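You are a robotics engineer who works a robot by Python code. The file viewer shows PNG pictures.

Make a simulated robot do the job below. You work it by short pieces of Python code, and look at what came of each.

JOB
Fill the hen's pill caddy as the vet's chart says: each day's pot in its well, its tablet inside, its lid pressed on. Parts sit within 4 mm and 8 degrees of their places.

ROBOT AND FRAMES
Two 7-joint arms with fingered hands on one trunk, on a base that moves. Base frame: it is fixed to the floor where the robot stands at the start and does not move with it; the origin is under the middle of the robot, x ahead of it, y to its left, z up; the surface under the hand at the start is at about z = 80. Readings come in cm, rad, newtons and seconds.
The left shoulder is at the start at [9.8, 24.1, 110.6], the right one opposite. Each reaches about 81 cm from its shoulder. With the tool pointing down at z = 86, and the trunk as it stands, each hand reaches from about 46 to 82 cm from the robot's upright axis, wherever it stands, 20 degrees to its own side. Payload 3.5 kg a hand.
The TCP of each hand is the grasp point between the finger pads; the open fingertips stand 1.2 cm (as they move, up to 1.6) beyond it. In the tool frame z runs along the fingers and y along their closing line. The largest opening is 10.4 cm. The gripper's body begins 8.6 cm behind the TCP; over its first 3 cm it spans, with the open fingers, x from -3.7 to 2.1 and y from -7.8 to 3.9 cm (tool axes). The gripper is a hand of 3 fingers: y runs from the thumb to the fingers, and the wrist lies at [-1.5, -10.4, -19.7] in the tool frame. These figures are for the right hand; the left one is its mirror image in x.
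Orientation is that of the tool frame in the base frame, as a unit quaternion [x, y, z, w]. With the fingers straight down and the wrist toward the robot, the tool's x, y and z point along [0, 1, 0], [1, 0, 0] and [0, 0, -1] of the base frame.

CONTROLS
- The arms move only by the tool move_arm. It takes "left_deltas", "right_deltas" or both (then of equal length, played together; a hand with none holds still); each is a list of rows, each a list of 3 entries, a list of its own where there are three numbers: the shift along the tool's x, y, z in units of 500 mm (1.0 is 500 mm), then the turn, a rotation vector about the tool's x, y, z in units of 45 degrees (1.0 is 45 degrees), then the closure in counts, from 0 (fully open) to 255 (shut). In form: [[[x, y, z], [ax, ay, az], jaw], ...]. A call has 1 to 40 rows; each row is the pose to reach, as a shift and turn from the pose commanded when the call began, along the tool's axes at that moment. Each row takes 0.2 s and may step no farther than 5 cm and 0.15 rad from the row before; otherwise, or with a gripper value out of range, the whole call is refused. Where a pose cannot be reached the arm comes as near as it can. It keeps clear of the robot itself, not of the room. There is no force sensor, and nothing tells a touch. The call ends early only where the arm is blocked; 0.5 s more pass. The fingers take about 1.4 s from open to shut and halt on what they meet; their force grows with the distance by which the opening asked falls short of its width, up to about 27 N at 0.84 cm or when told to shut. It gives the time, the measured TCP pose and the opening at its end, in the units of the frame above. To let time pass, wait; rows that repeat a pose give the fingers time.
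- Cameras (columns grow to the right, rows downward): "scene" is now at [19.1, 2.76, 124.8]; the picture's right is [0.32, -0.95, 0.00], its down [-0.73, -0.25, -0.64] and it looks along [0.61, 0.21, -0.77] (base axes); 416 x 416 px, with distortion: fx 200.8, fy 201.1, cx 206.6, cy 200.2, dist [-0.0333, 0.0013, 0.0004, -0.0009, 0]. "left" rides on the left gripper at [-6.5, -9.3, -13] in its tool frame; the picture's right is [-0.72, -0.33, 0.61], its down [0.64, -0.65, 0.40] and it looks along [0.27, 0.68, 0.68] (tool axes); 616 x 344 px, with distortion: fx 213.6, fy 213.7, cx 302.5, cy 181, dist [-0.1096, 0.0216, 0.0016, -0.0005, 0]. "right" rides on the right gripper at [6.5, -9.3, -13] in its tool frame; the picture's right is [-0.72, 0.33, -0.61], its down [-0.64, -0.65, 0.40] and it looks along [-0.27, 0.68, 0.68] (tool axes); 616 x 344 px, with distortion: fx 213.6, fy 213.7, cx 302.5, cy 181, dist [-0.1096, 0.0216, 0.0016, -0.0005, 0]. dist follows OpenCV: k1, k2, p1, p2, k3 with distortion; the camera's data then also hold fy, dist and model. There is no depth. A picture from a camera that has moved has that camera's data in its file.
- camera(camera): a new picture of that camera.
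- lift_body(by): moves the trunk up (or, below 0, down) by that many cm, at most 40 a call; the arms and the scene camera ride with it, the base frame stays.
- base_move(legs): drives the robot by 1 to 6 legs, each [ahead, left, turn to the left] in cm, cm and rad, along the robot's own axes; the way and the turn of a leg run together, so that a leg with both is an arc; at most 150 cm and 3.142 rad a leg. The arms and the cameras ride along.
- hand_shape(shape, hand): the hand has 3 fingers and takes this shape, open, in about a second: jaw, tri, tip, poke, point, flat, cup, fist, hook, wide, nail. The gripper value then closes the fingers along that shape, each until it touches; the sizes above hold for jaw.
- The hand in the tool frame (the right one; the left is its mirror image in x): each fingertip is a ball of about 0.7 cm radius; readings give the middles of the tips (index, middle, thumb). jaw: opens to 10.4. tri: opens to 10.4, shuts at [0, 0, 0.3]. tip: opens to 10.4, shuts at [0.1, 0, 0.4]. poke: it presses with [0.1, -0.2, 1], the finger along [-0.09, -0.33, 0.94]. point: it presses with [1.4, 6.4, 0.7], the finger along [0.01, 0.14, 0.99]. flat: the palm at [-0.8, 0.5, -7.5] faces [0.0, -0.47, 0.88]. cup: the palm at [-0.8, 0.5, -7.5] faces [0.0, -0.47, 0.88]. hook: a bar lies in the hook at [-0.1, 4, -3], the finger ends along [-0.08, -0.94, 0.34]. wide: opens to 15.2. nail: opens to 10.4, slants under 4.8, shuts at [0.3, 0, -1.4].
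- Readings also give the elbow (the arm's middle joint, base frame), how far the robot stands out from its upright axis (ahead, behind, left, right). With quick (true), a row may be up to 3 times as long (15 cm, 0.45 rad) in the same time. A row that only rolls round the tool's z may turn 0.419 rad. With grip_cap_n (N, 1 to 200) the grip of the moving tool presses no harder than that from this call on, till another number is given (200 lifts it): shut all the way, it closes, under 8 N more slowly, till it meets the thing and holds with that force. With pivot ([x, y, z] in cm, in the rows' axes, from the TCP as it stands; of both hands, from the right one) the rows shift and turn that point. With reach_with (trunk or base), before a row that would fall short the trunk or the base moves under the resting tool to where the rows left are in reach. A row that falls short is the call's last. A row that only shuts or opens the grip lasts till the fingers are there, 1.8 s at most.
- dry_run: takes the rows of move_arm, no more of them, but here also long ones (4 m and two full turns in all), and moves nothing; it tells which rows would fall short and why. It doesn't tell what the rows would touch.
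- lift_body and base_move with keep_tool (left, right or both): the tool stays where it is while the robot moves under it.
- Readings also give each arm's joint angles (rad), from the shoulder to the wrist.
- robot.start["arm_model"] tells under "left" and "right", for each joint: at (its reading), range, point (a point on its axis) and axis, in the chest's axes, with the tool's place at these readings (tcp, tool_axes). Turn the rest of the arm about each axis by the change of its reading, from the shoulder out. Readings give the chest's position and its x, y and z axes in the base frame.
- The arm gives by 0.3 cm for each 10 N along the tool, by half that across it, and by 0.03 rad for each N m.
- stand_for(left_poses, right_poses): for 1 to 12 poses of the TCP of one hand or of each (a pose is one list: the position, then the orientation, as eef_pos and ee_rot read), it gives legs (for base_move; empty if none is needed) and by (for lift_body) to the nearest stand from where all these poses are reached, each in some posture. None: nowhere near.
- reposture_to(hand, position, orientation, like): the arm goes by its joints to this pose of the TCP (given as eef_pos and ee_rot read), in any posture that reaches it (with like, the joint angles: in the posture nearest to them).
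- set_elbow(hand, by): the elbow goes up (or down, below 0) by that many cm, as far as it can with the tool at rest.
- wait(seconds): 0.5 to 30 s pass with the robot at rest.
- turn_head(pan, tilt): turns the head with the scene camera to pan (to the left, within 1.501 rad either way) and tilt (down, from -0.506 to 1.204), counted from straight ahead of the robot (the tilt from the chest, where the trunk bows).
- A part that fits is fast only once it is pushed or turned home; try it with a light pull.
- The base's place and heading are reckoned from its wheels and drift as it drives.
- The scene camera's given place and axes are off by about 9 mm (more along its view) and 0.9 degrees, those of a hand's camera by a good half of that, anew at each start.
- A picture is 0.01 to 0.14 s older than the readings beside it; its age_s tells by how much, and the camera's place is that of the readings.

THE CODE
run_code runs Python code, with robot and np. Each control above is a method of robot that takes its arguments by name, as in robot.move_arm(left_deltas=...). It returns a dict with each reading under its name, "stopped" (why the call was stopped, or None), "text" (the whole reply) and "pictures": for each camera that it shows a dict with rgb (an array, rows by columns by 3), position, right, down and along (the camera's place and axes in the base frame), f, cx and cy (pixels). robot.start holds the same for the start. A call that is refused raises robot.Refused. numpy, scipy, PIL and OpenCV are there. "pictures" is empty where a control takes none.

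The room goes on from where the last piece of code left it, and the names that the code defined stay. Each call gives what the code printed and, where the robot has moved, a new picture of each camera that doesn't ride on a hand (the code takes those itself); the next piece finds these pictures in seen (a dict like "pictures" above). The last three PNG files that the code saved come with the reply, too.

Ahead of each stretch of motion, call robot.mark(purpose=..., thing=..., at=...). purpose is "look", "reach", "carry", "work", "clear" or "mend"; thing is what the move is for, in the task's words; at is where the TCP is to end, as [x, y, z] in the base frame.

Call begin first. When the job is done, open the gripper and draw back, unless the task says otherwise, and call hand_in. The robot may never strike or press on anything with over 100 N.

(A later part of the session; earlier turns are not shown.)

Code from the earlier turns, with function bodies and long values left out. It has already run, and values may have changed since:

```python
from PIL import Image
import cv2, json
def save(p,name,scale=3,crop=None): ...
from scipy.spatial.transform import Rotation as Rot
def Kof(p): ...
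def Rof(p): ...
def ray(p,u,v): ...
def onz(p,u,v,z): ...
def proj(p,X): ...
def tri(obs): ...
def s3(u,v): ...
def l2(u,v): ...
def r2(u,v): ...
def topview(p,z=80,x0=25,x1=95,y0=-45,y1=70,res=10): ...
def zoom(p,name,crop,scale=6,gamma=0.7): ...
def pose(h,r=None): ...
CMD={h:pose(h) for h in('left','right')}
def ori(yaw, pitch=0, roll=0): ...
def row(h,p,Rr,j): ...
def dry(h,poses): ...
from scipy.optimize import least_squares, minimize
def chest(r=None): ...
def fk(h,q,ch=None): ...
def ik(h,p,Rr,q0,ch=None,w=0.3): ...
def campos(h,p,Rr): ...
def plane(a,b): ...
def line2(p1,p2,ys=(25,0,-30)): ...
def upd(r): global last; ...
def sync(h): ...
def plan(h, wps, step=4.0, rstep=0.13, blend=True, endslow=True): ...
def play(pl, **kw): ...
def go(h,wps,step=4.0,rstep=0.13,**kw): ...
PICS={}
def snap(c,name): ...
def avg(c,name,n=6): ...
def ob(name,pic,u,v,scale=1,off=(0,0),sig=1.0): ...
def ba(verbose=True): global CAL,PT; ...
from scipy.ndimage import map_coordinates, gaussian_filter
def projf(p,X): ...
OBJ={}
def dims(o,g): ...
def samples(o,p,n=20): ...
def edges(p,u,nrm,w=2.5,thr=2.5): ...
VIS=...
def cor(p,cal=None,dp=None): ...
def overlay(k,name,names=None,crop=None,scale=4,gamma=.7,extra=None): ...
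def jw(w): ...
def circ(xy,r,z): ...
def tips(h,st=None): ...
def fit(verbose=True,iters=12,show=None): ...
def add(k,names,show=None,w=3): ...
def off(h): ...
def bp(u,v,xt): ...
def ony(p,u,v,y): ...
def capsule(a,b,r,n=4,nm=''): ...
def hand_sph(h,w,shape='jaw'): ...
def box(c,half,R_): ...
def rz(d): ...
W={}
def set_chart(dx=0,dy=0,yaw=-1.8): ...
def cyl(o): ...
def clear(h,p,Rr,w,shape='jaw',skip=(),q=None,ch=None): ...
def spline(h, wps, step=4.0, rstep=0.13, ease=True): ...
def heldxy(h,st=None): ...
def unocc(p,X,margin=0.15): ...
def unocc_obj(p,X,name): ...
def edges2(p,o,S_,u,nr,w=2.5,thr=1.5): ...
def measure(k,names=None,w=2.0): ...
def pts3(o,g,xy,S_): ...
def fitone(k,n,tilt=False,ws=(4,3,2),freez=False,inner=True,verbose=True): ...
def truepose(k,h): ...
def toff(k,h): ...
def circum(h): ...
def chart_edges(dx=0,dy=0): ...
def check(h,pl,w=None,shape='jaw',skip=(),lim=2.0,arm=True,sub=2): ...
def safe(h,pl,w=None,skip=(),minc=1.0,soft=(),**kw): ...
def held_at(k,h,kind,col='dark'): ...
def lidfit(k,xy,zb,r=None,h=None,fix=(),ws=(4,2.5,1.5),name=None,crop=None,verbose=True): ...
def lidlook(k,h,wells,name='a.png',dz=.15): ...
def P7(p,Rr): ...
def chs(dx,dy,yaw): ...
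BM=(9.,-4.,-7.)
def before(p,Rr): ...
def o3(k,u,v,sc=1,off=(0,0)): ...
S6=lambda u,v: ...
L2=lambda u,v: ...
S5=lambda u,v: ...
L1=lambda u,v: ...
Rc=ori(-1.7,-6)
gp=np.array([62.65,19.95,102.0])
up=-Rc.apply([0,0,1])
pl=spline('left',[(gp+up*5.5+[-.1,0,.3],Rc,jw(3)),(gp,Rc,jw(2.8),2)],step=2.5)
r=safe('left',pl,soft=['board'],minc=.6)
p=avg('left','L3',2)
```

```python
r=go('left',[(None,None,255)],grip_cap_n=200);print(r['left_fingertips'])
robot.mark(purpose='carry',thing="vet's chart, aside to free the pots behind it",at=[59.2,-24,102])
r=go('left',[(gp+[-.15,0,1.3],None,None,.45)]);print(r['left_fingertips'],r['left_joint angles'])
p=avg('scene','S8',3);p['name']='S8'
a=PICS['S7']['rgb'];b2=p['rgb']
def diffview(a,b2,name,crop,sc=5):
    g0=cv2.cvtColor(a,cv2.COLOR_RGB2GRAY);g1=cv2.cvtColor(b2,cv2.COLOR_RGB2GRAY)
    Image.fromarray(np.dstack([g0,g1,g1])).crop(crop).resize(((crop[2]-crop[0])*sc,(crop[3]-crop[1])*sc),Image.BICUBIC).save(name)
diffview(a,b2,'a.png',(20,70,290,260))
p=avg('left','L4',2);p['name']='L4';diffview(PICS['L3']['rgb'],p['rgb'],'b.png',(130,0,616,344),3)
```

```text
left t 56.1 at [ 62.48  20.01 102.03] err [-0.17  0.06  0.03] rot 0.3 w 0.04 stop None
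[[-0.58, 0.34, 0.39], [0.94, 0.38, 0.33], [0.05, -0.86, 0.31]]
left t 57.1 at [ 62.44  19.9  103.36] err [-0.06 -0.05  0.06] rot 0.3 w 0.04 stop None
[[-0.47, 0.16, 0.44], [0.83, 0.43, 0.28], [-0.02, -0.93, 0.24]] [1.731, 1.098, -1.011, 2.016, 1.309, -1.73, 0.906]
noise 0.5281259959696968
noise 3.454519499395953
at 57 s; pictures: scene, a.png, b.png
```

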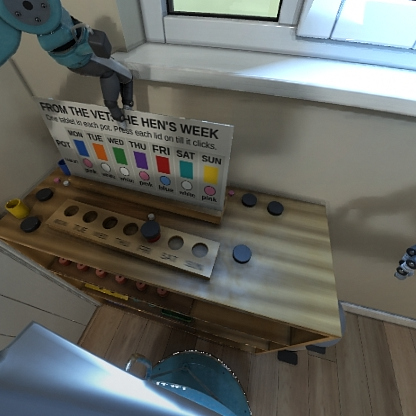

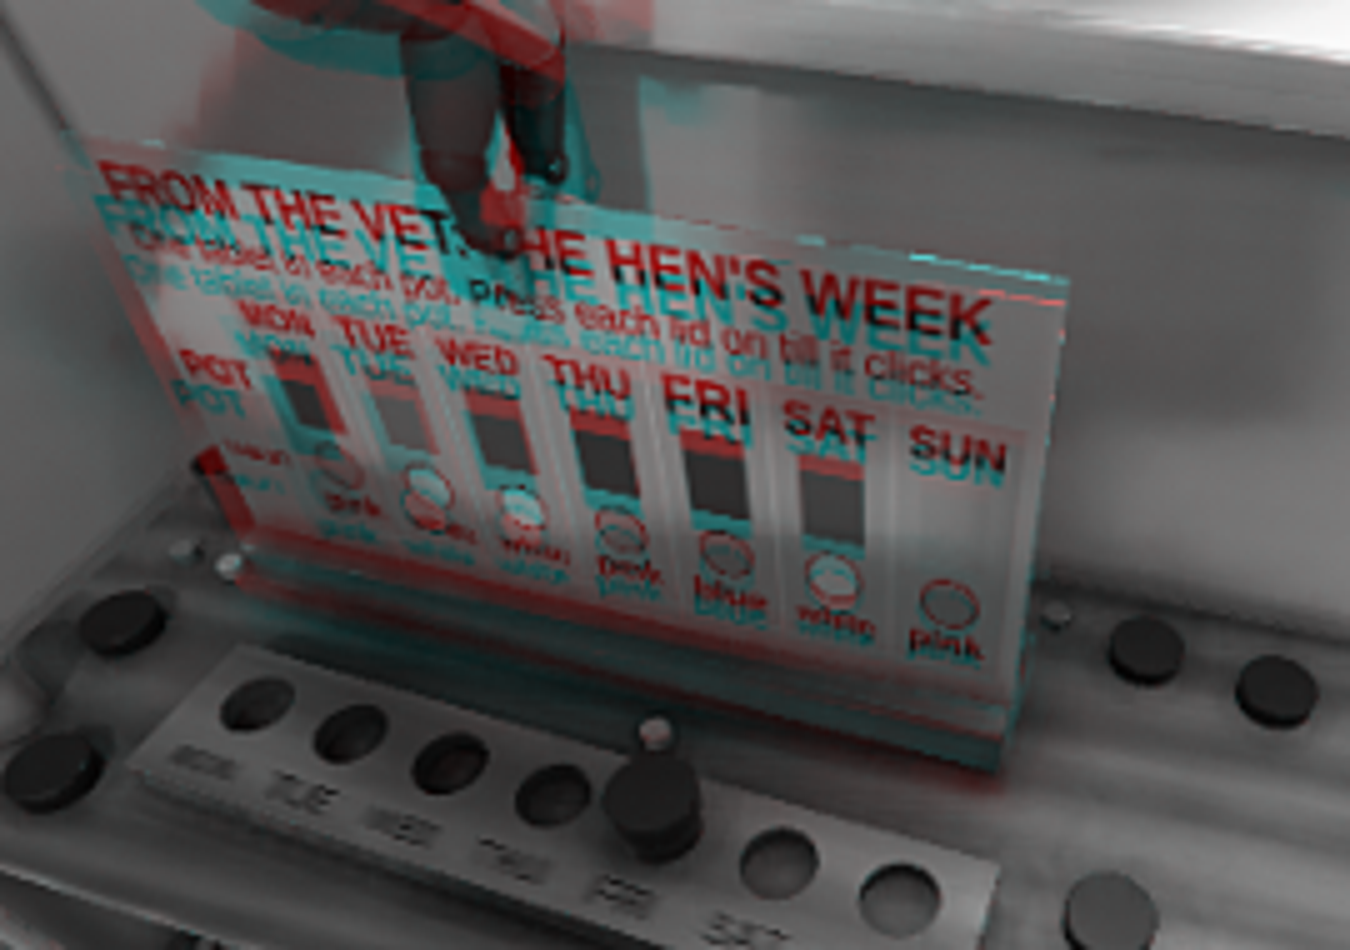

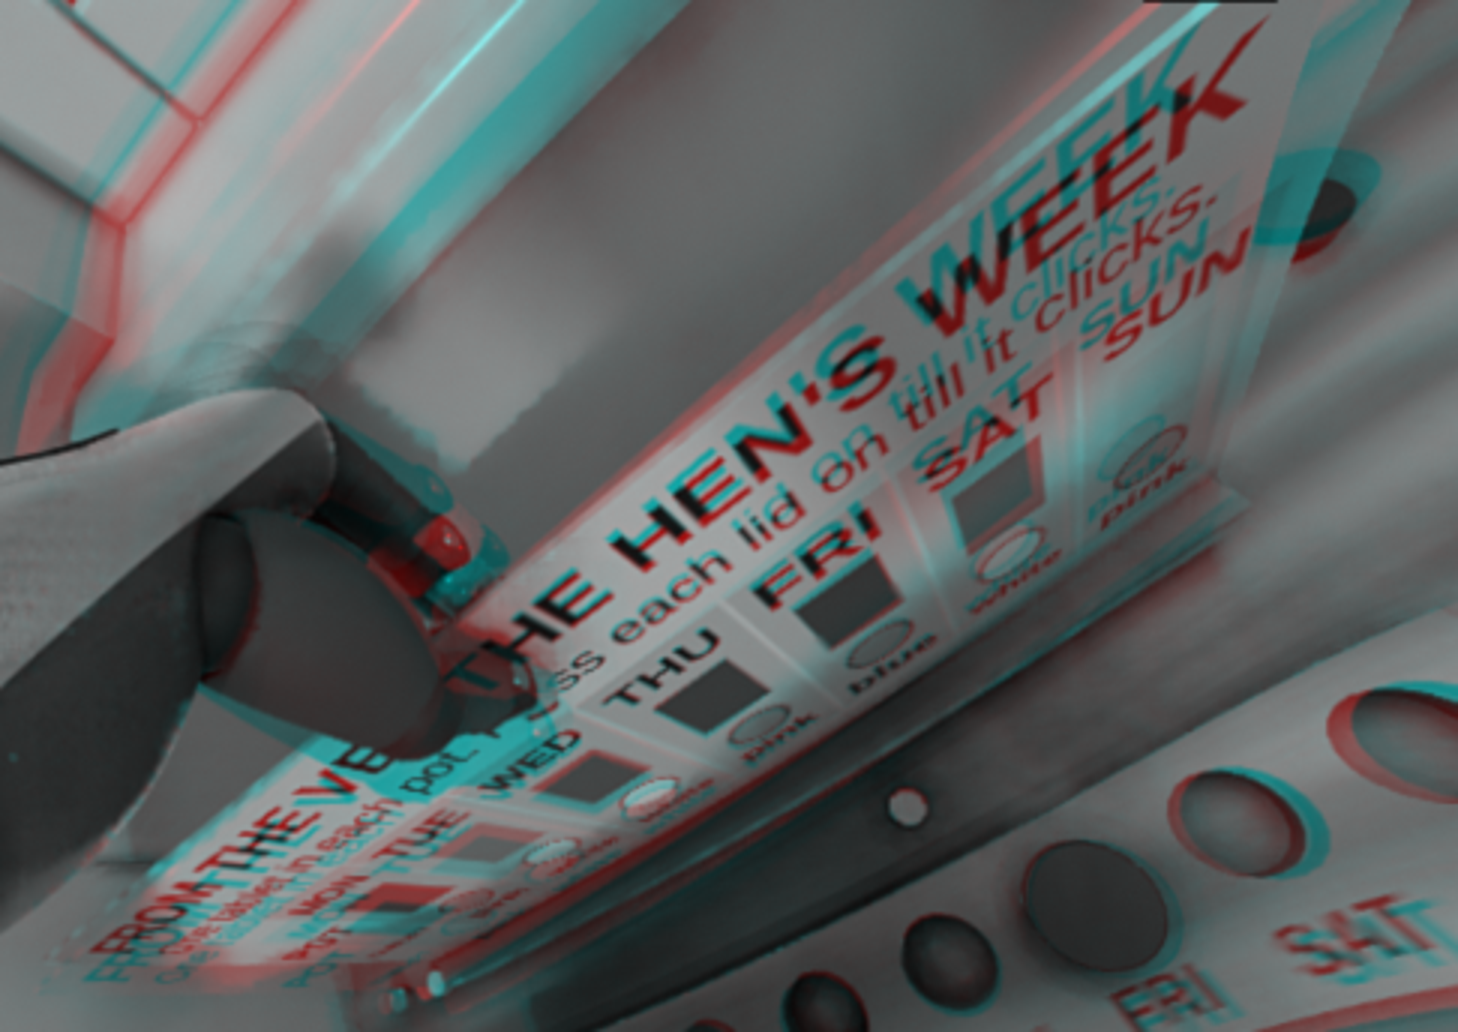

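```python
CH0=(np.array([61.45,20.15,80.05]),rz(-1.65))
def chart_pts(T,loc): return T[1].apply(loc)+T[0]
uu,vv=np.meshgrid(np.arange(-22.4,22.5,.3),np.arange(.6,21,.3))
lean=np.radians(8.9)
CLOC=np.c_[-1.9+vv.ravel()*np.sin(lean),uu.ravel(),3.35+vv.ravel()*np.cos(lean)]
CCOR=np.array([[-1.9,23,3.35],[-1.9,-23,3.35],[1.45,-23,24.7],[1.45,23,24.7]]+[[sx*3.5,sy*23,z] for z in(0,3.1) for sx in(-1,1) for sy in(-1,1)])
def feat(p,s):
    a=np.log(p['rgb'].astype(float)+12);return [gaussian_filter(a[...,c],s)-gaussian_filter(a[...,c],4*s+2) for c in range(3)]
def samp(F,u): return np.stack([map_coordinates(f,[u[:,1],u[:,0]],order=1,mode='nearest') for f in F],1)
def inimg(p,u): H,W_=p['rgb'].shape[:2];return (u[:,0]>2)&(u[:,0]<W_-3)&(u[:,1]>2)&(u[:,1]<H-3)
def chartfit(pairs,T0,scales=(3,1.8,1.0),verbose=True):
    x=np.zeros(6);piv=np.array([1,0,22.])
    def T(x): R_=Rot.from_rotvec(x[3:]/20)*T0[1];return (T0[0]+T0[1].apply(piv)+x[:3]-R_.apply(piv),R_)
    for s in scales:
        D=[]
        for ref,k in pairs:
            pr,p=cor(PICS[ref]),cor(PICS[k]);Xr=chart_pts(CH0,CLOC);ur=projf(pr,Xr);X=chart_pts(T(x),CLOC)
            ok=inimg(pr,ur)&unocc(pr,Xr,.6)&inimg(p,projf(p,X))&unocc(p,X,.6)
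            D.append((p,feat(p,s),CLOC[ok],samp(feat(pr,s),ur[ok])))
        def f(x): return np.concatenate([(samp(F,projf(p,chart_pts(T(x),L_)))-t).ravel() for p,F,L_,t in D])
        sol=least_squares(f,x,loss='soft_l1',f_scale=.1,diff_step=None,x_scale=1,jac=lambda x:np.stack([(f(x+.03*e)-f(x-.03*e))/.06 for e in np.eye(6)],1),max_nfev=20);x=sol.x
    T1=T(x)
    if verbose: print('chart foot centre',T1[0],'yaw,pitch,roll',T1[1].as_euler('ZYX',degrees=True),'rms',round(np.sqrt(np.mean(sol.fun**2)),3));print(chart_pts(T1,CCOR)[4:8])
    return T1
T7=chartfit([('S6','S7'),('L2','L3')],CH0)
T8=chartfit([('S7','S8'),('L3','L4')],(CH0[0]+[.3,0,1.2],rz(-3.5)))
overlay('S8','a.png',[],crop=(20,70,290,260),scale=5,extra=chart_pts(T8,CCOR)[:11])
```

```text
chart foot centre [61.47 20.1  80.16] yaw,pitch,roll [-1.55 -0.3   0.  ] rms 0.067
[[57.34 -2.8  80.14]
 [58.59 43.19 80.14]
 [64.34 -2.99 80.17]
 [65.59 43.   80.18]]
chart foot centre [61.95 19.78 81.28] yaw,pitch,roll [-4.38 -1.24 -0.61] rms 0.044
[[56.7  -2.88 81.45]
 [60.22 42.98 80.95]
 [63.67 -3.41 81.6 ]
 [67.19 42.45 81.11]]
at 57 s; pictures: a.png
```

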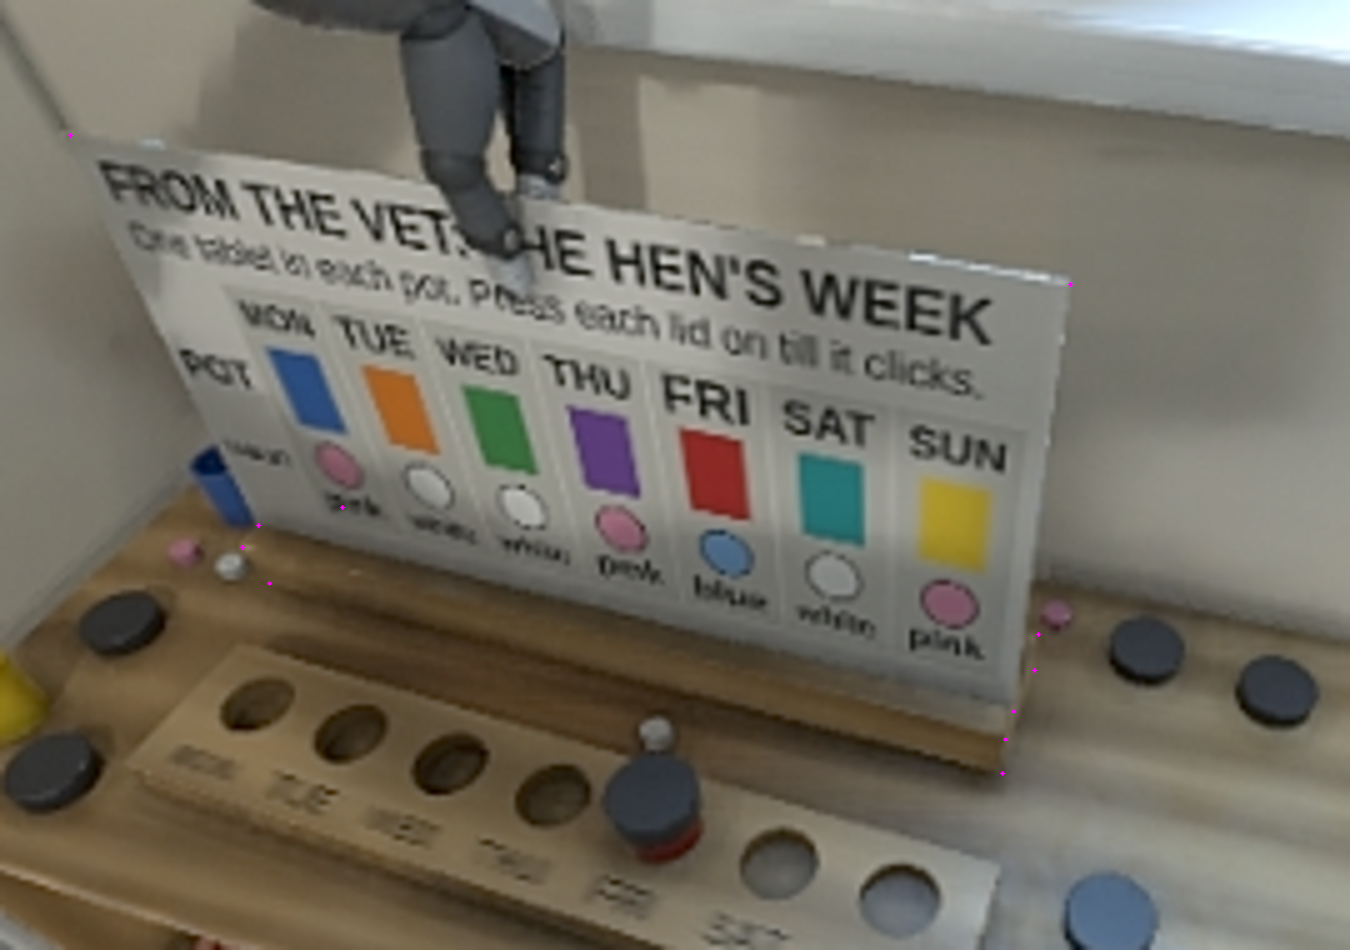

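```python
W.pop('foot');W.pop('board')
Rc2=ori(.3,-6);pe=np.array([58.2,-24.3,103.6])
pl=spline('left',[([61.2,19.9,105.4],Rc2,None,1.2),([60.3,14,105.4],None,None,1.8),([58.6,-18,105.2],None,None,2.6),(pe+[0,0,1.2],None,None,1.6),(pe,None,None,1.0)])
check('left',pl,0.1,lim=4);print(dry('left',[(x[0],x[1]) for x in pl]))
```

```text
left 5 rows; ikerr 0.01 q [ 1.99 -0.29 -1.3   1.13  1.1  -1.81  1.44] {'sill': (2.0, 'palm', 0)}
every row is in reach
left fingertips at the last pose, as now bent (base frame): [[58.4, -24.8, 103.2], [58.6, -23.5, 103.3], [57.3, -24.3, 103.4]]
at 57 s; pictures: scene
```

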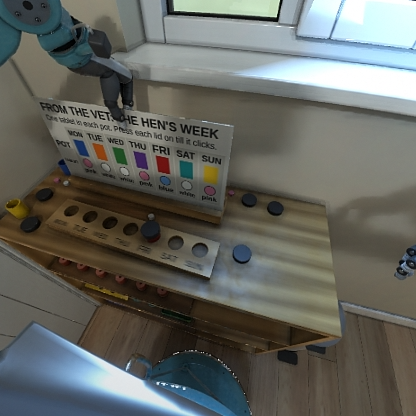

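```python
_spline=spline
def spline(h,wps,step=4.0,rstep=.13):
    return _spline(h,[tuple(w[:3])+(w[3]/8,) if len(w)>3 else w for w in wps],step,rstep)
pl=spline('left',[([61.2,19.9,105.4],Rc2,None,1.2),([60.3,14,105.4],None,None,1.8),([58.6,-18,105.2],None,None,2.6),(pe+[0,0,1.2],None,None,1.6),(pe,None,None,1.0)])
print(len(pl),np.linalg.norm(np.diff([CMD['left'][0]]+[x[0] for x in pl],axis=0),axis=1))
assert len(pl)>20
r=safe('left',pl,0.1);print(r['left_fingertips'],r['left_joint angles'],r['left_elbow'])
p=avg('scene','S9',3);p['name']='S9';zoom(p,'a.png',(0,100,416,330),3.5,.8)
p=avg('left','L5',2);p['name']='L5';zoom(p,'b.png',(0,0,616,344),2.3,.8)
T9=chartfit([('L4','L5')][:0]+[('L3','L5')],(np.array([57.7,-24.4,81.6]),rz(-2.4)))
```

```text
25 [0.45 1.09 0.99 1.57 1.72 1.77 2.25 2.52 2.52 2.52 2.52 2.52 2.52 2.52 2.52 2.52 2.52 2.52 2.34 1.7  1.54 1.54 1.34 0.79 0.38]
left 25 rows; ikerr 0.0 q [ 1.99 -0.29 -1.3   1.13  1.1  -1.81  1.44] {'sill': (1.6, 'palm', 0)}
left t 62.9 at [ 58.28 -24.52 103.72] err [ 0.08 -0.22  0.12] rot 0.3 w 0.04 stop None
[[-0.76, 0.21, 0.4], [0.81, 0.45, 0.45], [-0.1, -0.9, 0.28]] [2.161, -0.258, -1.539, 1.134, 1.384, -1.63, 1.499] [46.16, 4.53, 120.93]
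noise 0.5344721828556356
noise 3.6423687141347023
chart foot centre [ 57.74 -24.84  81.51] yaw,pitch,roll [-2.46 -1.28 -1.67] rms 0.073
[[ 53.24 -47.66  82.1 ]
 [ 55.25  -1.72  80.76]
 [ 60.23 -47.96  82.26]
 [ 62.24  -2.02  80.92]]
at 63 s; pictures: scene, a.png, b.png
```

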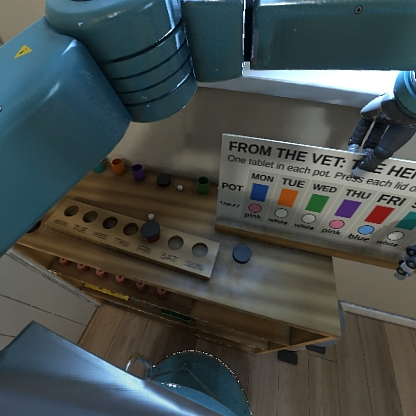

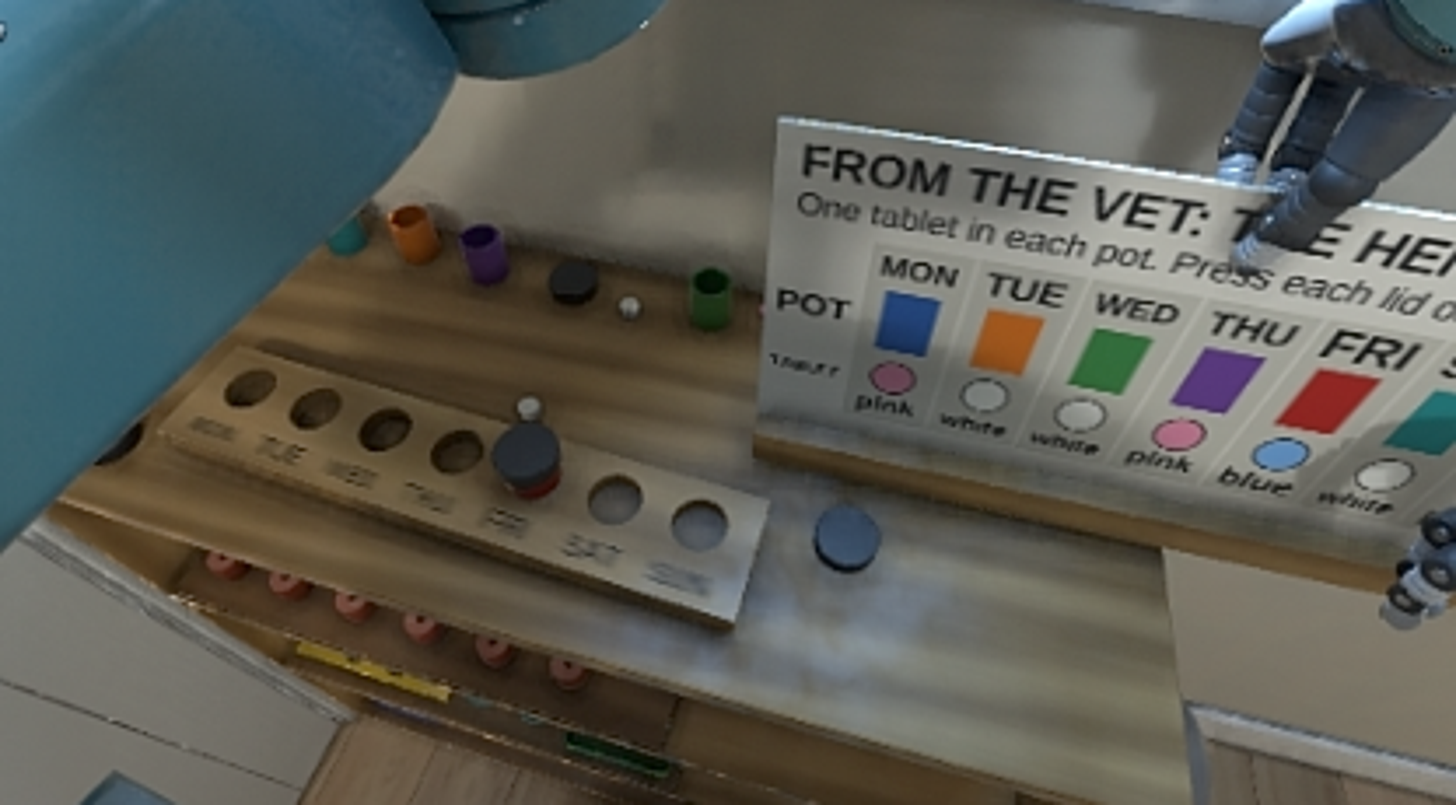

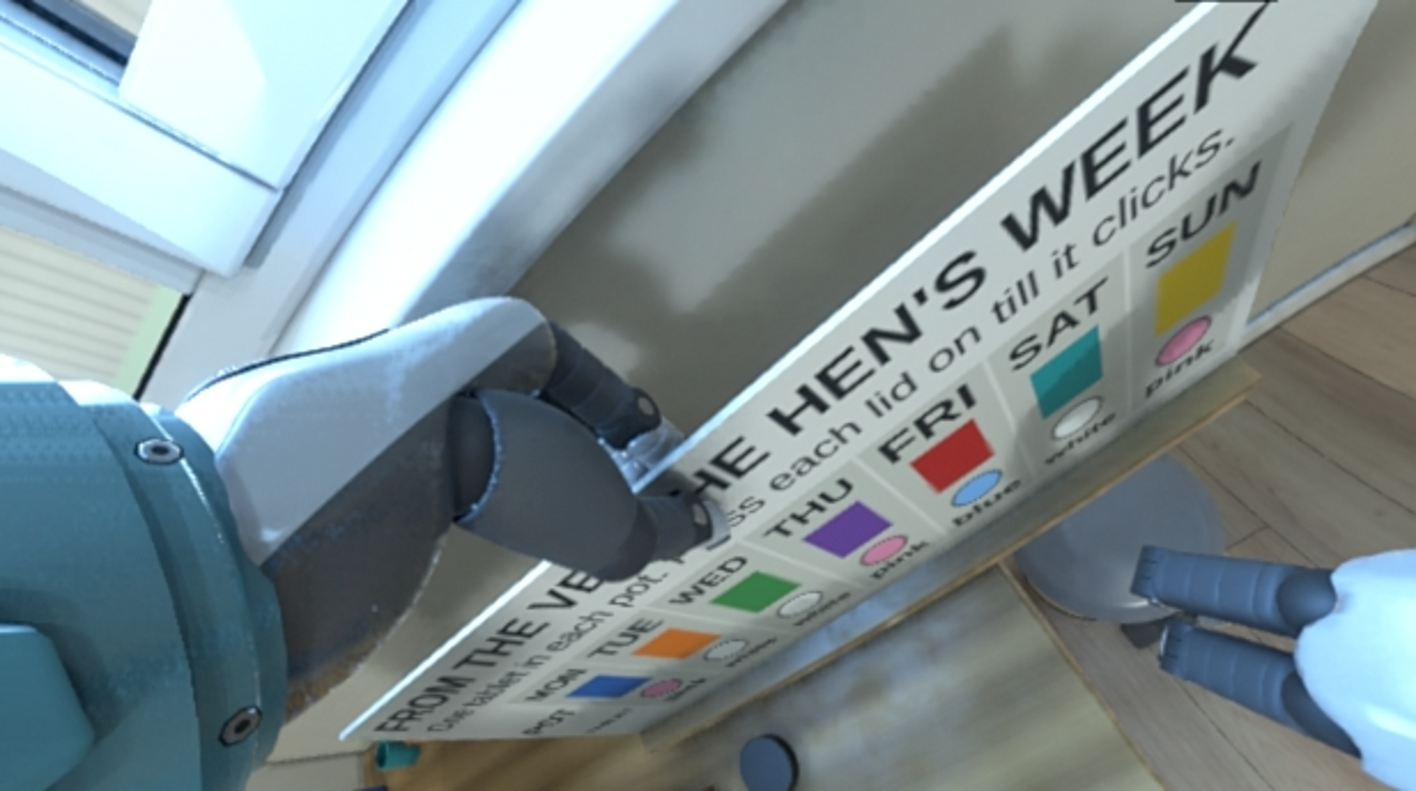

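```python
p0=CMD['left'][0]
r=go('left',[(p0+[.15,.5,-.7],None,None,.45),(p0+[.4,.4,-1.62],None,None,.35)]);print(r['left_fingertips'])
p=avg('left','L6',2);p['name']='L6'
p=avg('scene','S10',2);p['name']='S10'
T10=chartfit([('L3','L6'),('S7','S10')],(np.array([57.7,-24.3,80.1]),rz(-2.4)))
```

```text
left t 64.3 at [ 58.64 -23.91 102.11] err [ 0.04 -0.01  0.13] rot 0.3 w 0.04 stop None
[[-0.7, 0.26, 0.45], [0.84, 0.29, 0.31], [-0.22, -0.82, 0.22]]
noise 3.0018656246853923
noise 0.3969360592332347
chart foot centre [ 58.1  -23.93  79.99] yaw,pitch,roll [-1.19 -1.21 -0.06] rms 0.113
[[ 54.13 -46.86  79.95]
 [ 55.08  -0.87  79.89]
 [ 61.12 -47.    80.09]
 [ 62.08  -1.01  80.04]]
at 64 s; pictures: scene
```

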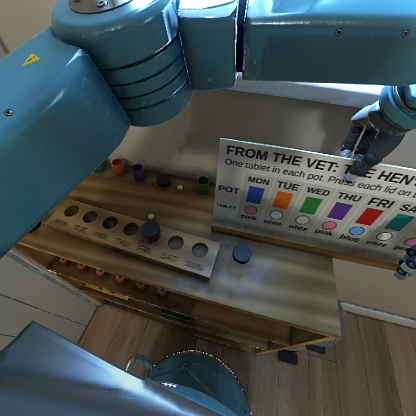

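```python
robot.mark(purpose='clear',thing="vet's chart",at=[59,-22,108.5])
r=go('left',[(None,None,jw(3))])
p=avg('scene','S11',4);p['name']='S11'
p=avg('left','L7',2);p['name']='L7'
T11=chartfit([('L3','L7'),('S7','S11')],T10)
def set_chartT(T):
    c=T[0].copy();c[2]=80.05;Z=rz(T[1].as_euler('ZYX',degrees=True)[0])
    W['foot']=box(c+[0,0,1.6],[3.55,23,1.6],Z);W['board']=box(c+Z.apply([0,0,14]),[.3,23.1,11.0],Z*Rot.from_euler('y',8.9,degrees=True))
set_chartT(T11)
S9=lambda u,v:o3('S9',u,v,3.5,(0,100))
for n,(u,v,z) in dict(teal=(347,240,80.3),orange=(410,216,84.15),purple=(481,236,84.15),lidG=(574,277,81.15),whiteB=(630,305,81),green=(711,279,84.15)).items():
    xy=onz(*S9(u,v),z)[:2];print(n,xy)
    if n=='teal': OBJ[n]=dict(kind='pot',xy=xy,dz=0,col='teal')
    OBJ[n]['xy']=xy
add('S11',['mon','tue','wed','thu','sat','sun','lidA','orange','purple','lidG','whiteB','green'])
overlay('S11','a.png',VIS['S11']+['teal'],crop=(80,145,230,205),scale=10)
```

```text
left t 65.8 at [ 58.53 -23.97 102.01] err [-0.07 -0.07  0.03] rot 0.3 w 3.11 stop None
noise 0.5998804477904739
noise 1.4003322259136213
chart foot centre [ 58.13 -23.92  79.84] yaw,pitch,roll [-1.04  0.31 -0.13] rms 0.115
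[[ 54.21 -46.85  79.91]
 [ 55.05  -0.86  79.81]
 [ 61.21 -46.98  79.87]
 [ 62.04  -0.99  79.77]]
teal [69.99 40.65]
orange [70.6  32.91]
purple [69.54 25.45]
lidG [69.38 17.22]
whiteB [67.38 11.38]
green [68.96  4.57]
scene [ 1.35 -0.09 -0.25] [-0.02  0.08 -0.95]
left [ 0.26 -0.06 -0.72] [-0.25 -0.08  0.22]
right [-0.31 -0.73  0.53] [-0.11 -0.01  0.11]
{'tab': 80.0, 'lid_r': 2.18, 'lid_h': 1.13, 'pot_r': 1.78, 'pot_ri': 1.44, 'pot_h': 4.11, 'pill_r': 0.74, 'pill_h': 0.99, 'well_r': 1.85, 'cad_h': 2.45}
S5 dp [-0.03 -0.   -0.03] [-0.03 -0.05 -0.12] med 0.12
L1 dp [0.05 0.07 0.08] [-0.16  0.02  0.13] med 0.11
S6 dp [ 0.04  0.01 -0.  ] [ 0.03  0.03 -0.05] med 0.12
L2 dp [-0.   -0.1  -0.05] [ 0.05 -0.02  0.02] med 0.13
S11 dp [ 0.03 -0.01  0.02] [-0.02  0.03 -0.01] med 0.12
{'mon': [51.23, 36.2], 'tue': [50.73, 30.21], 'wed': [50.24, 24.23], 'thu': [49.75, 18.25], 'sat': [48.75, 6.31], 'sun': [48.27, 0.33], 'lidA': [50.36, -9.31], 'orange': [70.66, 33.23], 'purple': [69.5, 25.57], 'lidG': [69.15, 17.21], 'whiteB': [67.52, 11.49], 'green': [68.82, 4.52]}
at 66 s; pictures: scene, a.png
```

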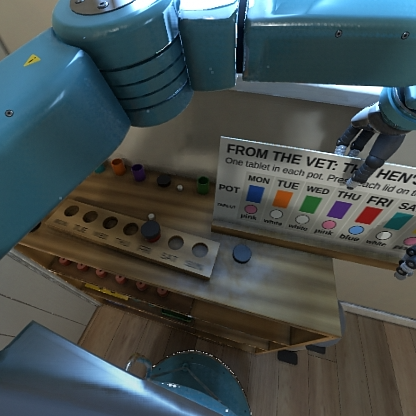

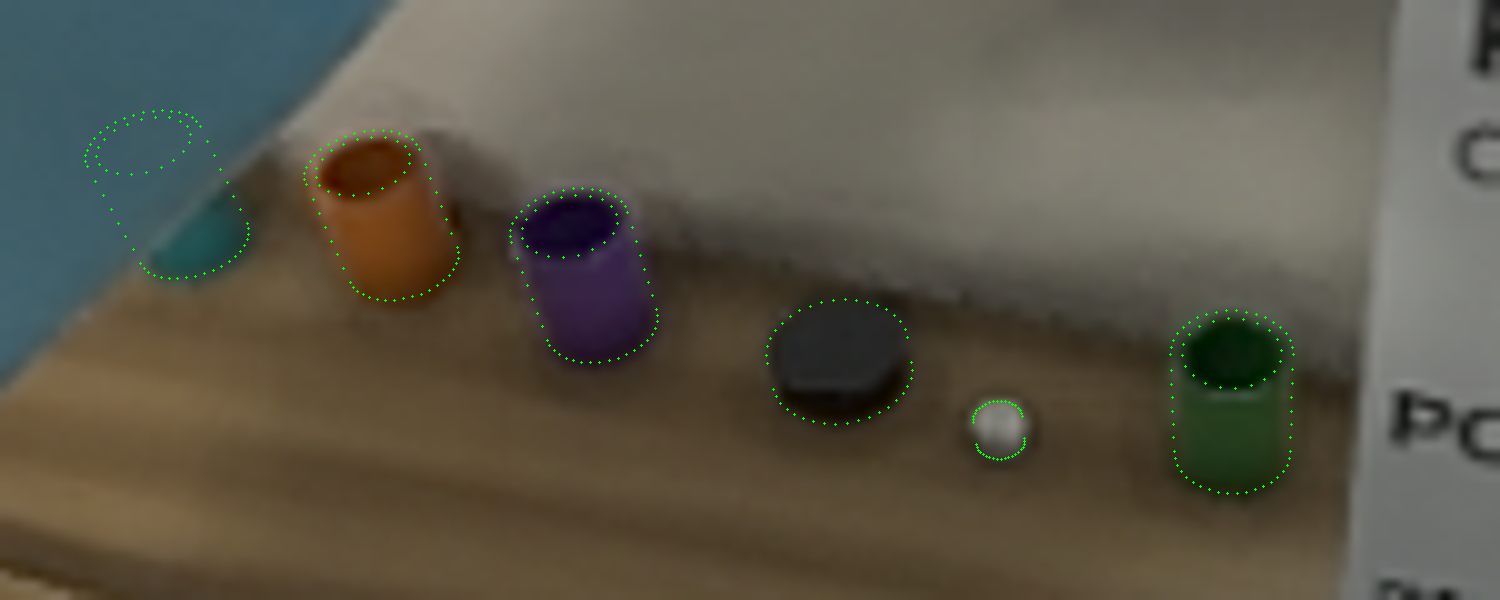

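```python
def graspz(kind): return {'pot':83.0,'lid':81.15,'pill':81.18}[kind]
OPEN={'pot':4.8,'lid':5.5,'pill':2.7}
def gpose(h,n,yaw,roll=0,z=None):
    o=OBJ[n];Rr=ori(yaw,0,roll);s=-1 if h=='right' else 1
    return np.r_[o['xy'],(z or graspz(o['kind']))-.35]-Rr.apply([.22*s,-.05,.35]),Rr
def search(h,n,yaws,rolls,top=4):
    o=OBJ[n];res=[]
    for roll in rolls:
        row_=[]
        for yaw in yaws:
            p,Rr=gpose(h,n,yaw,roll);c=clear(h,p,Rr,OPEN[o['kind']],skip=['table',n]);c2=clear(h,p+[0,0,3],Rr,OPEN[o['kind']],skip=['table',n])
            k=min(c,key=lambda k:min(c[k][0],c2[k][0]));row_.append((min(c[k][0],c2[k][0]),yaw,k,c[k][1]))
        print('  ',n,'roll',roll,sorted(row_,reverse=True)[:top])
for n in('green','purple','orange','teal'): search('left',n,range(-110,1,10),(0,10,20,30),3)
search('left','bluepot',range(-60,70,10),(0,-10,10),3);search('left','yel',range(-60,70,10),(0,10,20),3)
for n in('whiteB','lidG','pink1','pink2'): search('left',n,range(-110,1,10),(0,7,15,25),3)
for n in('whiteM','whiteL','pinkL','lidE','lidF'): search('left',n,range(-110,70,10),(0,),5)
```

```text
green roll 0 [(-0.2, -70, 'wall', 'palm'), (-0.5, -60, 'wall', 'finger'), (-0.6, -80, 'sill', 'wrist')]
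   green roll 10 [(0.8, -70, 'wall', 'finger'), (0.8, -80, 'sill', 'wrist'), (0.1, -60, 'wall', 'finger')]
   green roll 20 [(1.5, -90, 'pink1', 'finger'), (1.3, -100, 'sill', 'wrist'), (1.2, -80, 'pink1', 'finger')]
   green roll 30 [(1.8, -110, 'pink1', 'finger'), (1.7, -100, 'pink1', 'finger'), (1.4, -90, 'pink1', 'finger')]
   purple roll 0 [(0.2, -80, 'wall', 'palm'), (-0.1, -70, 'wall', 'palm'), (-0.3, -60, 'wall', 'finger')]
   purple roll 10 [(1.7, -90, 'wall', 'flange'), (1.6, -80, 'wall', 'finger'), (0.9, -70, 'wall', 'finger')]
   purple roll 20 [(2.2, -90, 'orange', 'thumb'), (1.9, -100, 'orange', 'thumb'), (1.8, -80, 'wall', 'finger')]
   purple roll 30 [(2.2, -90, 'orange', 'thumb'), (1.9, -80, 'wall', 'finger'), (1.9, -100, 'orange', 'thumb')]
   orange roll 0 [(-0.7, -80, 'wall', 'palm'), (-0.9, -70, 'wall', 'palm'), (-1.2, -60, 'wall', 'finger')]
   orange roll 10 [(0.8, -80, 'wall', 'finger'), (0.8, -90, 'wall', 'flange'), (0.1, -70, 'wall', 'finger')]
   orange roll 20 [(1.3, -90, 'purple', 'finger'), (1.3, -100, 'teal', 'thumb'), (1.0, -80, 'wall', 'finger')]
   orange roll 30 [(1.3, -90, 'purple', 'finger'), (1.2, -100, 'teal', 'thumb'), (1.1, -110, 'teal', 'thumb')]
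   teal roll 0 [(-0.1, -70, 'lwall', 'wrist'), (-0.2, -60, 'wall', 'finger'), (-0.5, -80, 'lwall', 'wrist')]
   teal roll 10 [(0.9, -70, 'orange', 'finger'), (0.4, -60, 'wall', 'finger'), (0.3, -80, 'lwall', 'wrist')]
   teal roll 20 [(1.0, -80, 'lwall', 'wrist'), (0.8, -70, 'orange', 'finger'), (0.6, -60, 'orange', 'finger')]
   teal roll 30 [(1.3, -80, 'orange', 'finger'), (0.7, -70, 'orange', 'finger'), (0.3, -40, 'wall', 'finger')]
   bluepot roll 0 [(1.7, 10, 'pinkL', 'thumb'), (1.6, 20, 'lwall', 'palm'), (1.3, 30, 'lwall', 'finger')]
   bluepot roll -10 [(0.2, 40, 'lwall', 'palm'), (0.2, 20, 'lwall', 'palm'), (0.1, 50, 'lwall', 'finger')]
   bluepot roll 10 [(2.0, 20, 'pinkL', 'thumb'), (1.9, 30, 'lwall', 'finger'), (1.7, 10, 'pinkL', 'thumb')]
   yel roll 0 [(0.1, 20, 'lwall', 'palm'), (-0.1, 30, 'lwall', 'finger'), (-0.6, 40, 'lwall', 'finger')]
   yel roll 10 [(1.6, 10, 'lidE', 'finger'), (1.1, 20, 'lwall', 'finger'), (0.5, 30, 'lwall', 'finger')]
   yel roll 20 [(1.5, 20, 'lwall', 'finger'), (1.5, 10, 'lidE', 'finger'), (1.4, 0, 'lidE', 'finger')]
   whiteB roll 0 [(0.9, -80, 'green', 'finger'), (0.7, -40, 'wall', 'finger'), (0.7, -50, 'green', 'finger')]
   whiteB roll 7 [(0.8, -30, 'wall', 'finger'), (0.8, -80, 'green', 'finger'), (0.8, -100, 'wall', 'wrist')]
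   whiteB roll 15 [(1.0, -100, 'lidG', 'thumb'), (0.9, -90, 'green', 'finger'), (0.8, -20, 'wall', 'finger')]
   whiteB roll 25 [(1.1, -90, 'green', 'finger'), (1.0, -100, 'lidG', 'thumb'), (0.8, -10, 'wall', 'finger')]
   lidG roll 0 [(0.2, -80, 'wall', 'palm'), (-0.1, -70, 'wall', 'palm'), (-0.4, -60, 'wall', 'finger')]
   lidG roll 7 [(0.9, -80, 'whiteB', 'finger'), (0.7, -70, 'wall', 'finger'), (0.7, -90, 'whiteB', 'finger')]
   lidG roll 15 [(1.1, -70, 'whiteB', 'finger'), (0.8, -100, 'whiteB', 'finger'), (0.7, -80, 'whiteB', 'finger')]
   lidG roll 25 [(1.0, -110, 'whiteB', 'finger'), (0.9, -70, 'whiteB', 'finger'), (0.8, -60, 'wall', 'finger')]
   pink1 roll 0 [(-1.1, -80, 'wall', 'palm'), (-1.4, -70, 'wall', 'palm'), (-1.5, -60, 'wall', 'palm')]
   pink1 roll 7 [(-0.3, -80, 'green', 'thumb'), (-0.4, -70, 'wall', 'palm'), (-0.4, -90, 'green', 'thumb')]
   pink1 roll 15 [(-0.2, -70, 'pink2', 'finger'), (-0.3, -80, 'green', 'thumb'), (-0.4, -60, 'wall', 'finger')]
   pink1 roll 25 [(-0.2, -60, 'pink2', 'finger'), (-0.4, -70, 'pink2', 'finger'), (-0.4, -80, 'pink2', 'finger')]
   pink2 roll 0 [(-0.5, -80, 'wall', 'palm'), (-0.8, -70, 'wall', 'palm'), (-0.9, -60, 'wall', 'palm')]
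   pink2 roll 7 [(0.3, -90, 'wall', 'flange'), (0.2, -70, 'wall', 'palm'), (0.2, -80, 'lidC', 'finger')]
   pink2 roll 15 [(0.2, -70, 'lidC', 'finger'), (0.2, -90, 'lidC', 'finger'), (0.1, -80, 'lidC', 'finger')]
   pink2 roll 25 [(0.1, -90, 'lidC', 'finger'), (0.1, -100, 'pink1', 'thumb'), (0.1, -110, 'pink1', 'thumb')]
   whiteM roll 0 [(1.2, -90, 'caddy', 'finger'), (1.1, 60, 'caddy', 'thumb'), (1.1, -80, 'caddy', 'thumb'), (0.7, 50, 'caddy', 'thumb'), (0.7, -70, 'caddy', 'thumb')]
   whiteL roll 0 [(0.2, -10, 'bluepot', 'finger'), (0.0, 60, 'pinkL', 'finger'), (0.0, 30, 'bluepot', 'finger'), (-0.0, -20, 'lwall', 'wrist'), (-0.1, 20, 'bluepot', 'finger')]
   pinkL roll 0 [(0.3, 50, 'lwall', 'finger'), (0.1, 60, 'lwall', 'finger'), (0.1, 40, 'bluepot', 'finger'), (-0.5, 30, 'bluepot', 'finger'), (-0.9, 20, 'bluepot', 'finger')]
   lidE roll 0 [(1.2, 30, 'pinkL', 'finger'), (1.1, 10, 'pinkL', 'finger'), (1.0, 20, 'pinkL', 'finger'), (0.8, 40, 'lwall', 'finger'), (0.5, 0, 'lwall', 'wrist')]
   lidF roll 0 [(1.4, 10, 'yel', 'finger'), (1.0, 0, 'knob', 'wrist'), (0.6, 20, 'yel', 'finger'), (0.0, 30, 'yel', 'finger'), (-0.4, 60, 'yel', 'finger')]
at 66 s; pictures: none, as the robot has not moved
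```

```python
gp_,Rg=gpose('left','green',-85,20);pre=gp_+[-.6,0,4.6]
robot.mark(purpose='reach',thing='green pot (Wednesday)',at=list(gp_))
p0=CMD['left'][0]
pl=spline('left',[(p0+[.8,0,6.5],None,None,2.5),([55,-8,108.5],ori(-15,0,0)),([56,7,104],ori(-55,0,12),jw(4.8)),([63,6,92],Rg),(pre,Rg,None,2.5)])
print(dry('left',[(x[0],x[1]) for x in pl]).split('\n')[0])
best=check('left',pl,lim=3)
```

```text
every row is in reach
left 21 rows; ikerr 0.0 q [ 1.63  0.87 -1.49  1.79  1.48 -0.83 -0.57] {'board': (0.3, 'finger', 1), 'sill': (2.3, 'finger', 2), 'wall': (2.5, 'finger', 20), 'green': (2.6, 'finger', 20)}
at 66 s; pictures: scene
```

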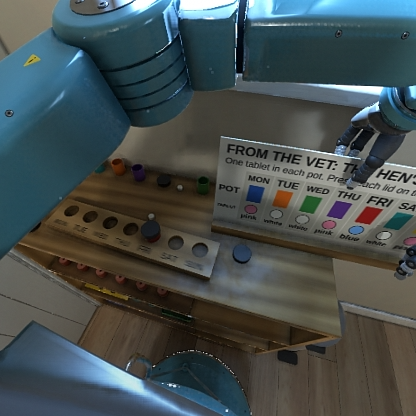

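```python
pl=spline('left',[(p0+[.8,0,1],None,None,1.5),(p0+[1.5,0,6.5],None,None,2.5),([55,-8,108.5],ori(-15,0,0)),([56,7,104],ori(-55,0,12),jw(4.8)),([63,6,92],Rg),(pre,Rg,None,2.5)])
r=safe('left',pl,soft=['board']);print(r['left_joint angles'],r['left_elbow'],r['chest position'])
p=avg('left','L8',3);p['name']='L8'
p=avg('scene','S12',3);p['name']='S12'
overlay('L8','a.png',['green','whiteB','lidG','pink1','pink2','lidC','lidD','whiteM','sun','sat','purple'],scale=2,extra=tips('left'))
overlay('S12','b.png',['green','whiteB','lidG','purple','orange','teal','bluepot'],crop=(20,80,280,260),scale=5,extra=tips('left'))
```

```text
left 22 rows; ikerr 0.0 q [ 1.63  0.87 -1.49  1.79  1.48 -0.83 -0.57] {'board': (0.5, 'finger', 0), 'sill': (1.7, 'finger', 2)}
left t 70.5 at [67.82  4.41 87.57] err [-0.07 -0.03  0.07] rot 0.1 w 4.63 stop None
[1.698, 0.871, -1.583, 1.787, 1.515, -0.784, -0.571] [45.03, 36.98, 108.51] [16.41, -5.27, 111.08]
noise 3.38325029479836
noise 0.528709671279491
at 71 s; pictures: scene, a.png, b.png
```

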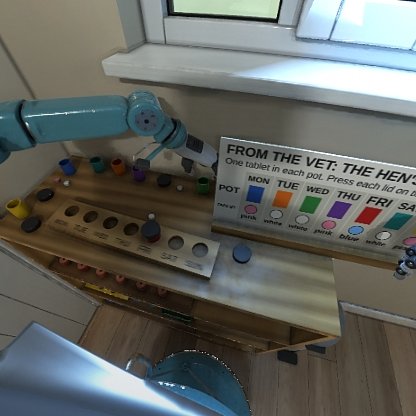

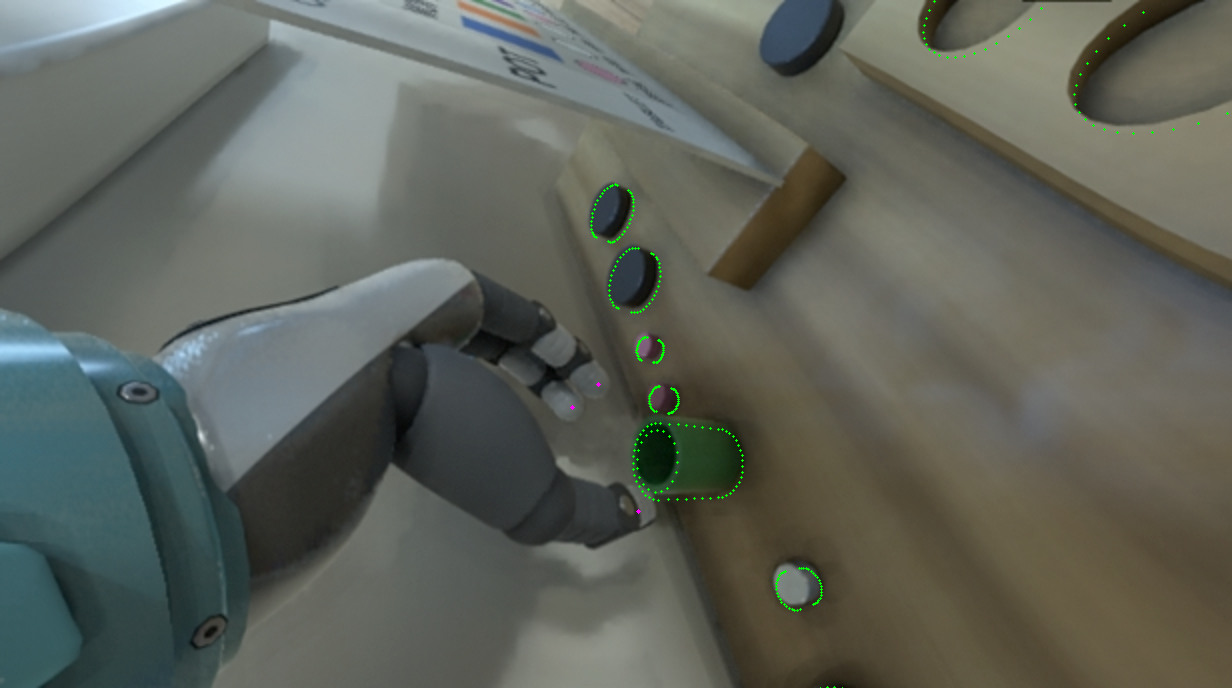

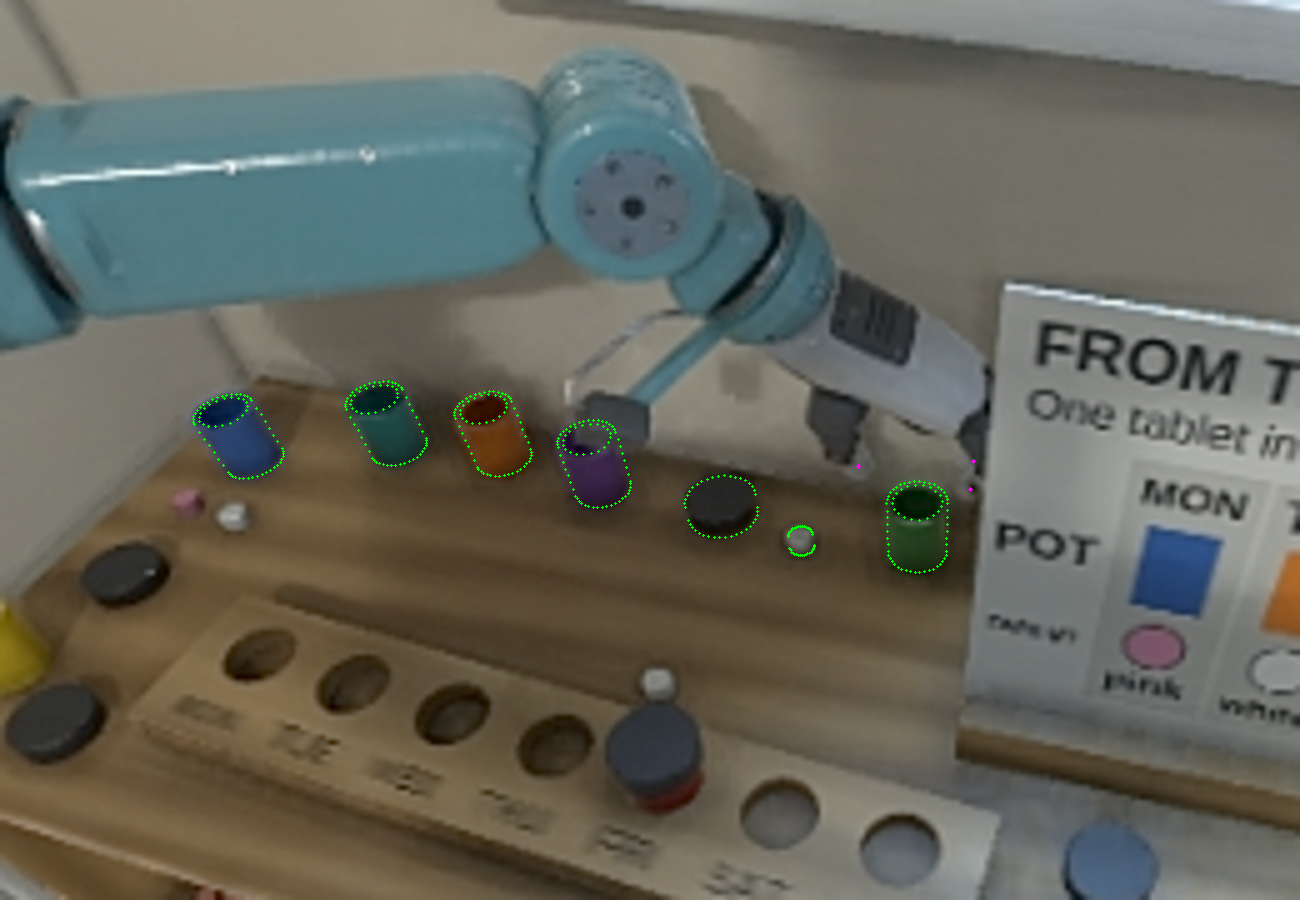

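```python
add('S12',['mon','tue','wed','thu','sat','sun','lidA','orange','teal','bluepot','lidG','whiteB','green','lidE','lidF','pinkL','whiteL'],show=['teal','bluepot','orange'])
add('L8',['green','whiteB','pink1','pink2','lidC','lidD','lidA','sat'])
print(toff('L8','left'))
ln=np.array([[72.3+.04*y,y,80.0] for y in np.arange(-30,20,1.)]);ln2=ln+[1,0,0]
overlay('L8','a.png',crop=(240,70,440,344),scale=5,gamma=.55,extra=np.r_[ln,ln2])
overlay('L8','b.png',['green'],crop=(250,150,390,290),scale=8,gamma=.55,extra=tips('left'))
```

```text
scene [ 1.37 -0.12 -0.23] [-0.05  0.08 -0.97]
left [ 0.25 -0.05 -0.7 ] [-0.24 -0.07  0.21]
right [-0.31 -0.74  0.55] [-0.12 -0.01  0.11]
{'tab': 80.0, 'lid_r': 2.18, 'lid_h': 1.13, 'pot_r': 1.77, 'pot_ri': 1.44, 'pot_h': 4.1, 'pill_r': 0.74, 'pill_h': 0.98, 'well_r': 1.85, 'cad_h': 2.44}
L1 dp [0.05 0.07 0.08] [-0.16  0.02  0.13] med 0.11
S6 dp [ 0.03  0.01 -0.  ] [ 0.03  0.03 -0.04] med 0.12
L2 dp [-0.01 -0.1  -0.05] [ 0.05 -0.01  0.02] med 0.13
S11 dp [ 0.02 -0.    0.02] [-0.    0.02 -0.01] med 0.12
S12 dp [ 0.04 -0.02  0.01] [-0.02  0.01 -0.02] med 0.13
{'teal': [69.87, 40.41], 'bluepot': [66.65, 49.49], 'orange': [70.67, 33.24]}
scene [ 1.41 -0.08 -0.25] [-0.08  0.07 -0.96]
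left [ 0.34  0.01 -0.75] [-0.28 -0.05  0.25]
right [-0.33 -0.67  0.51] [-0.11 -0.02  0.1 ]
{'tab': 79.98, 'lid_r': 2.18, 'lid_h': 1.14, 'pot_r': 1.77, 'pot_ri': 1.44, 'pot_h': 4.13, 'pill_r': 0.74, 'pill_h': 0.97, 'well_r': 1.85, 'cad_h': 2.43}
S6 dp [ 0.02  0.02 -0.01] [ 0.04  0.03 -0.05] med 0.11
L2 dp [-0.02 -0.12 -0.04] [ 0.1  -0.04 -0.04] med 0.12
S11 dp [ 0.03 -0.01  0.02] [-0.02  0.02  0.  ] med 0.12
L8 dp [ 0.03  0.05 -0.01] [-0.1   0.06  0.12] med 0.14
S12 dp [ 0.05 -0.03  0.01] [-0.04  0.01 -0.01] med 0.13
{'green': [68.68, 4.43], 'whiteB': [67.47, 11.48], 'pink1': [69.7, -0.48], 'pink2': [68.93, -4.03], 'lidC': [67.41, -9.54], 'lidD': [66.12, -17.03], 'lidA': [50.3, -9.36], 'sat': [48.69, 6.25]}
[-0.05  0.05  0.03]
at 71 s; pictures: a.png, b.png
```

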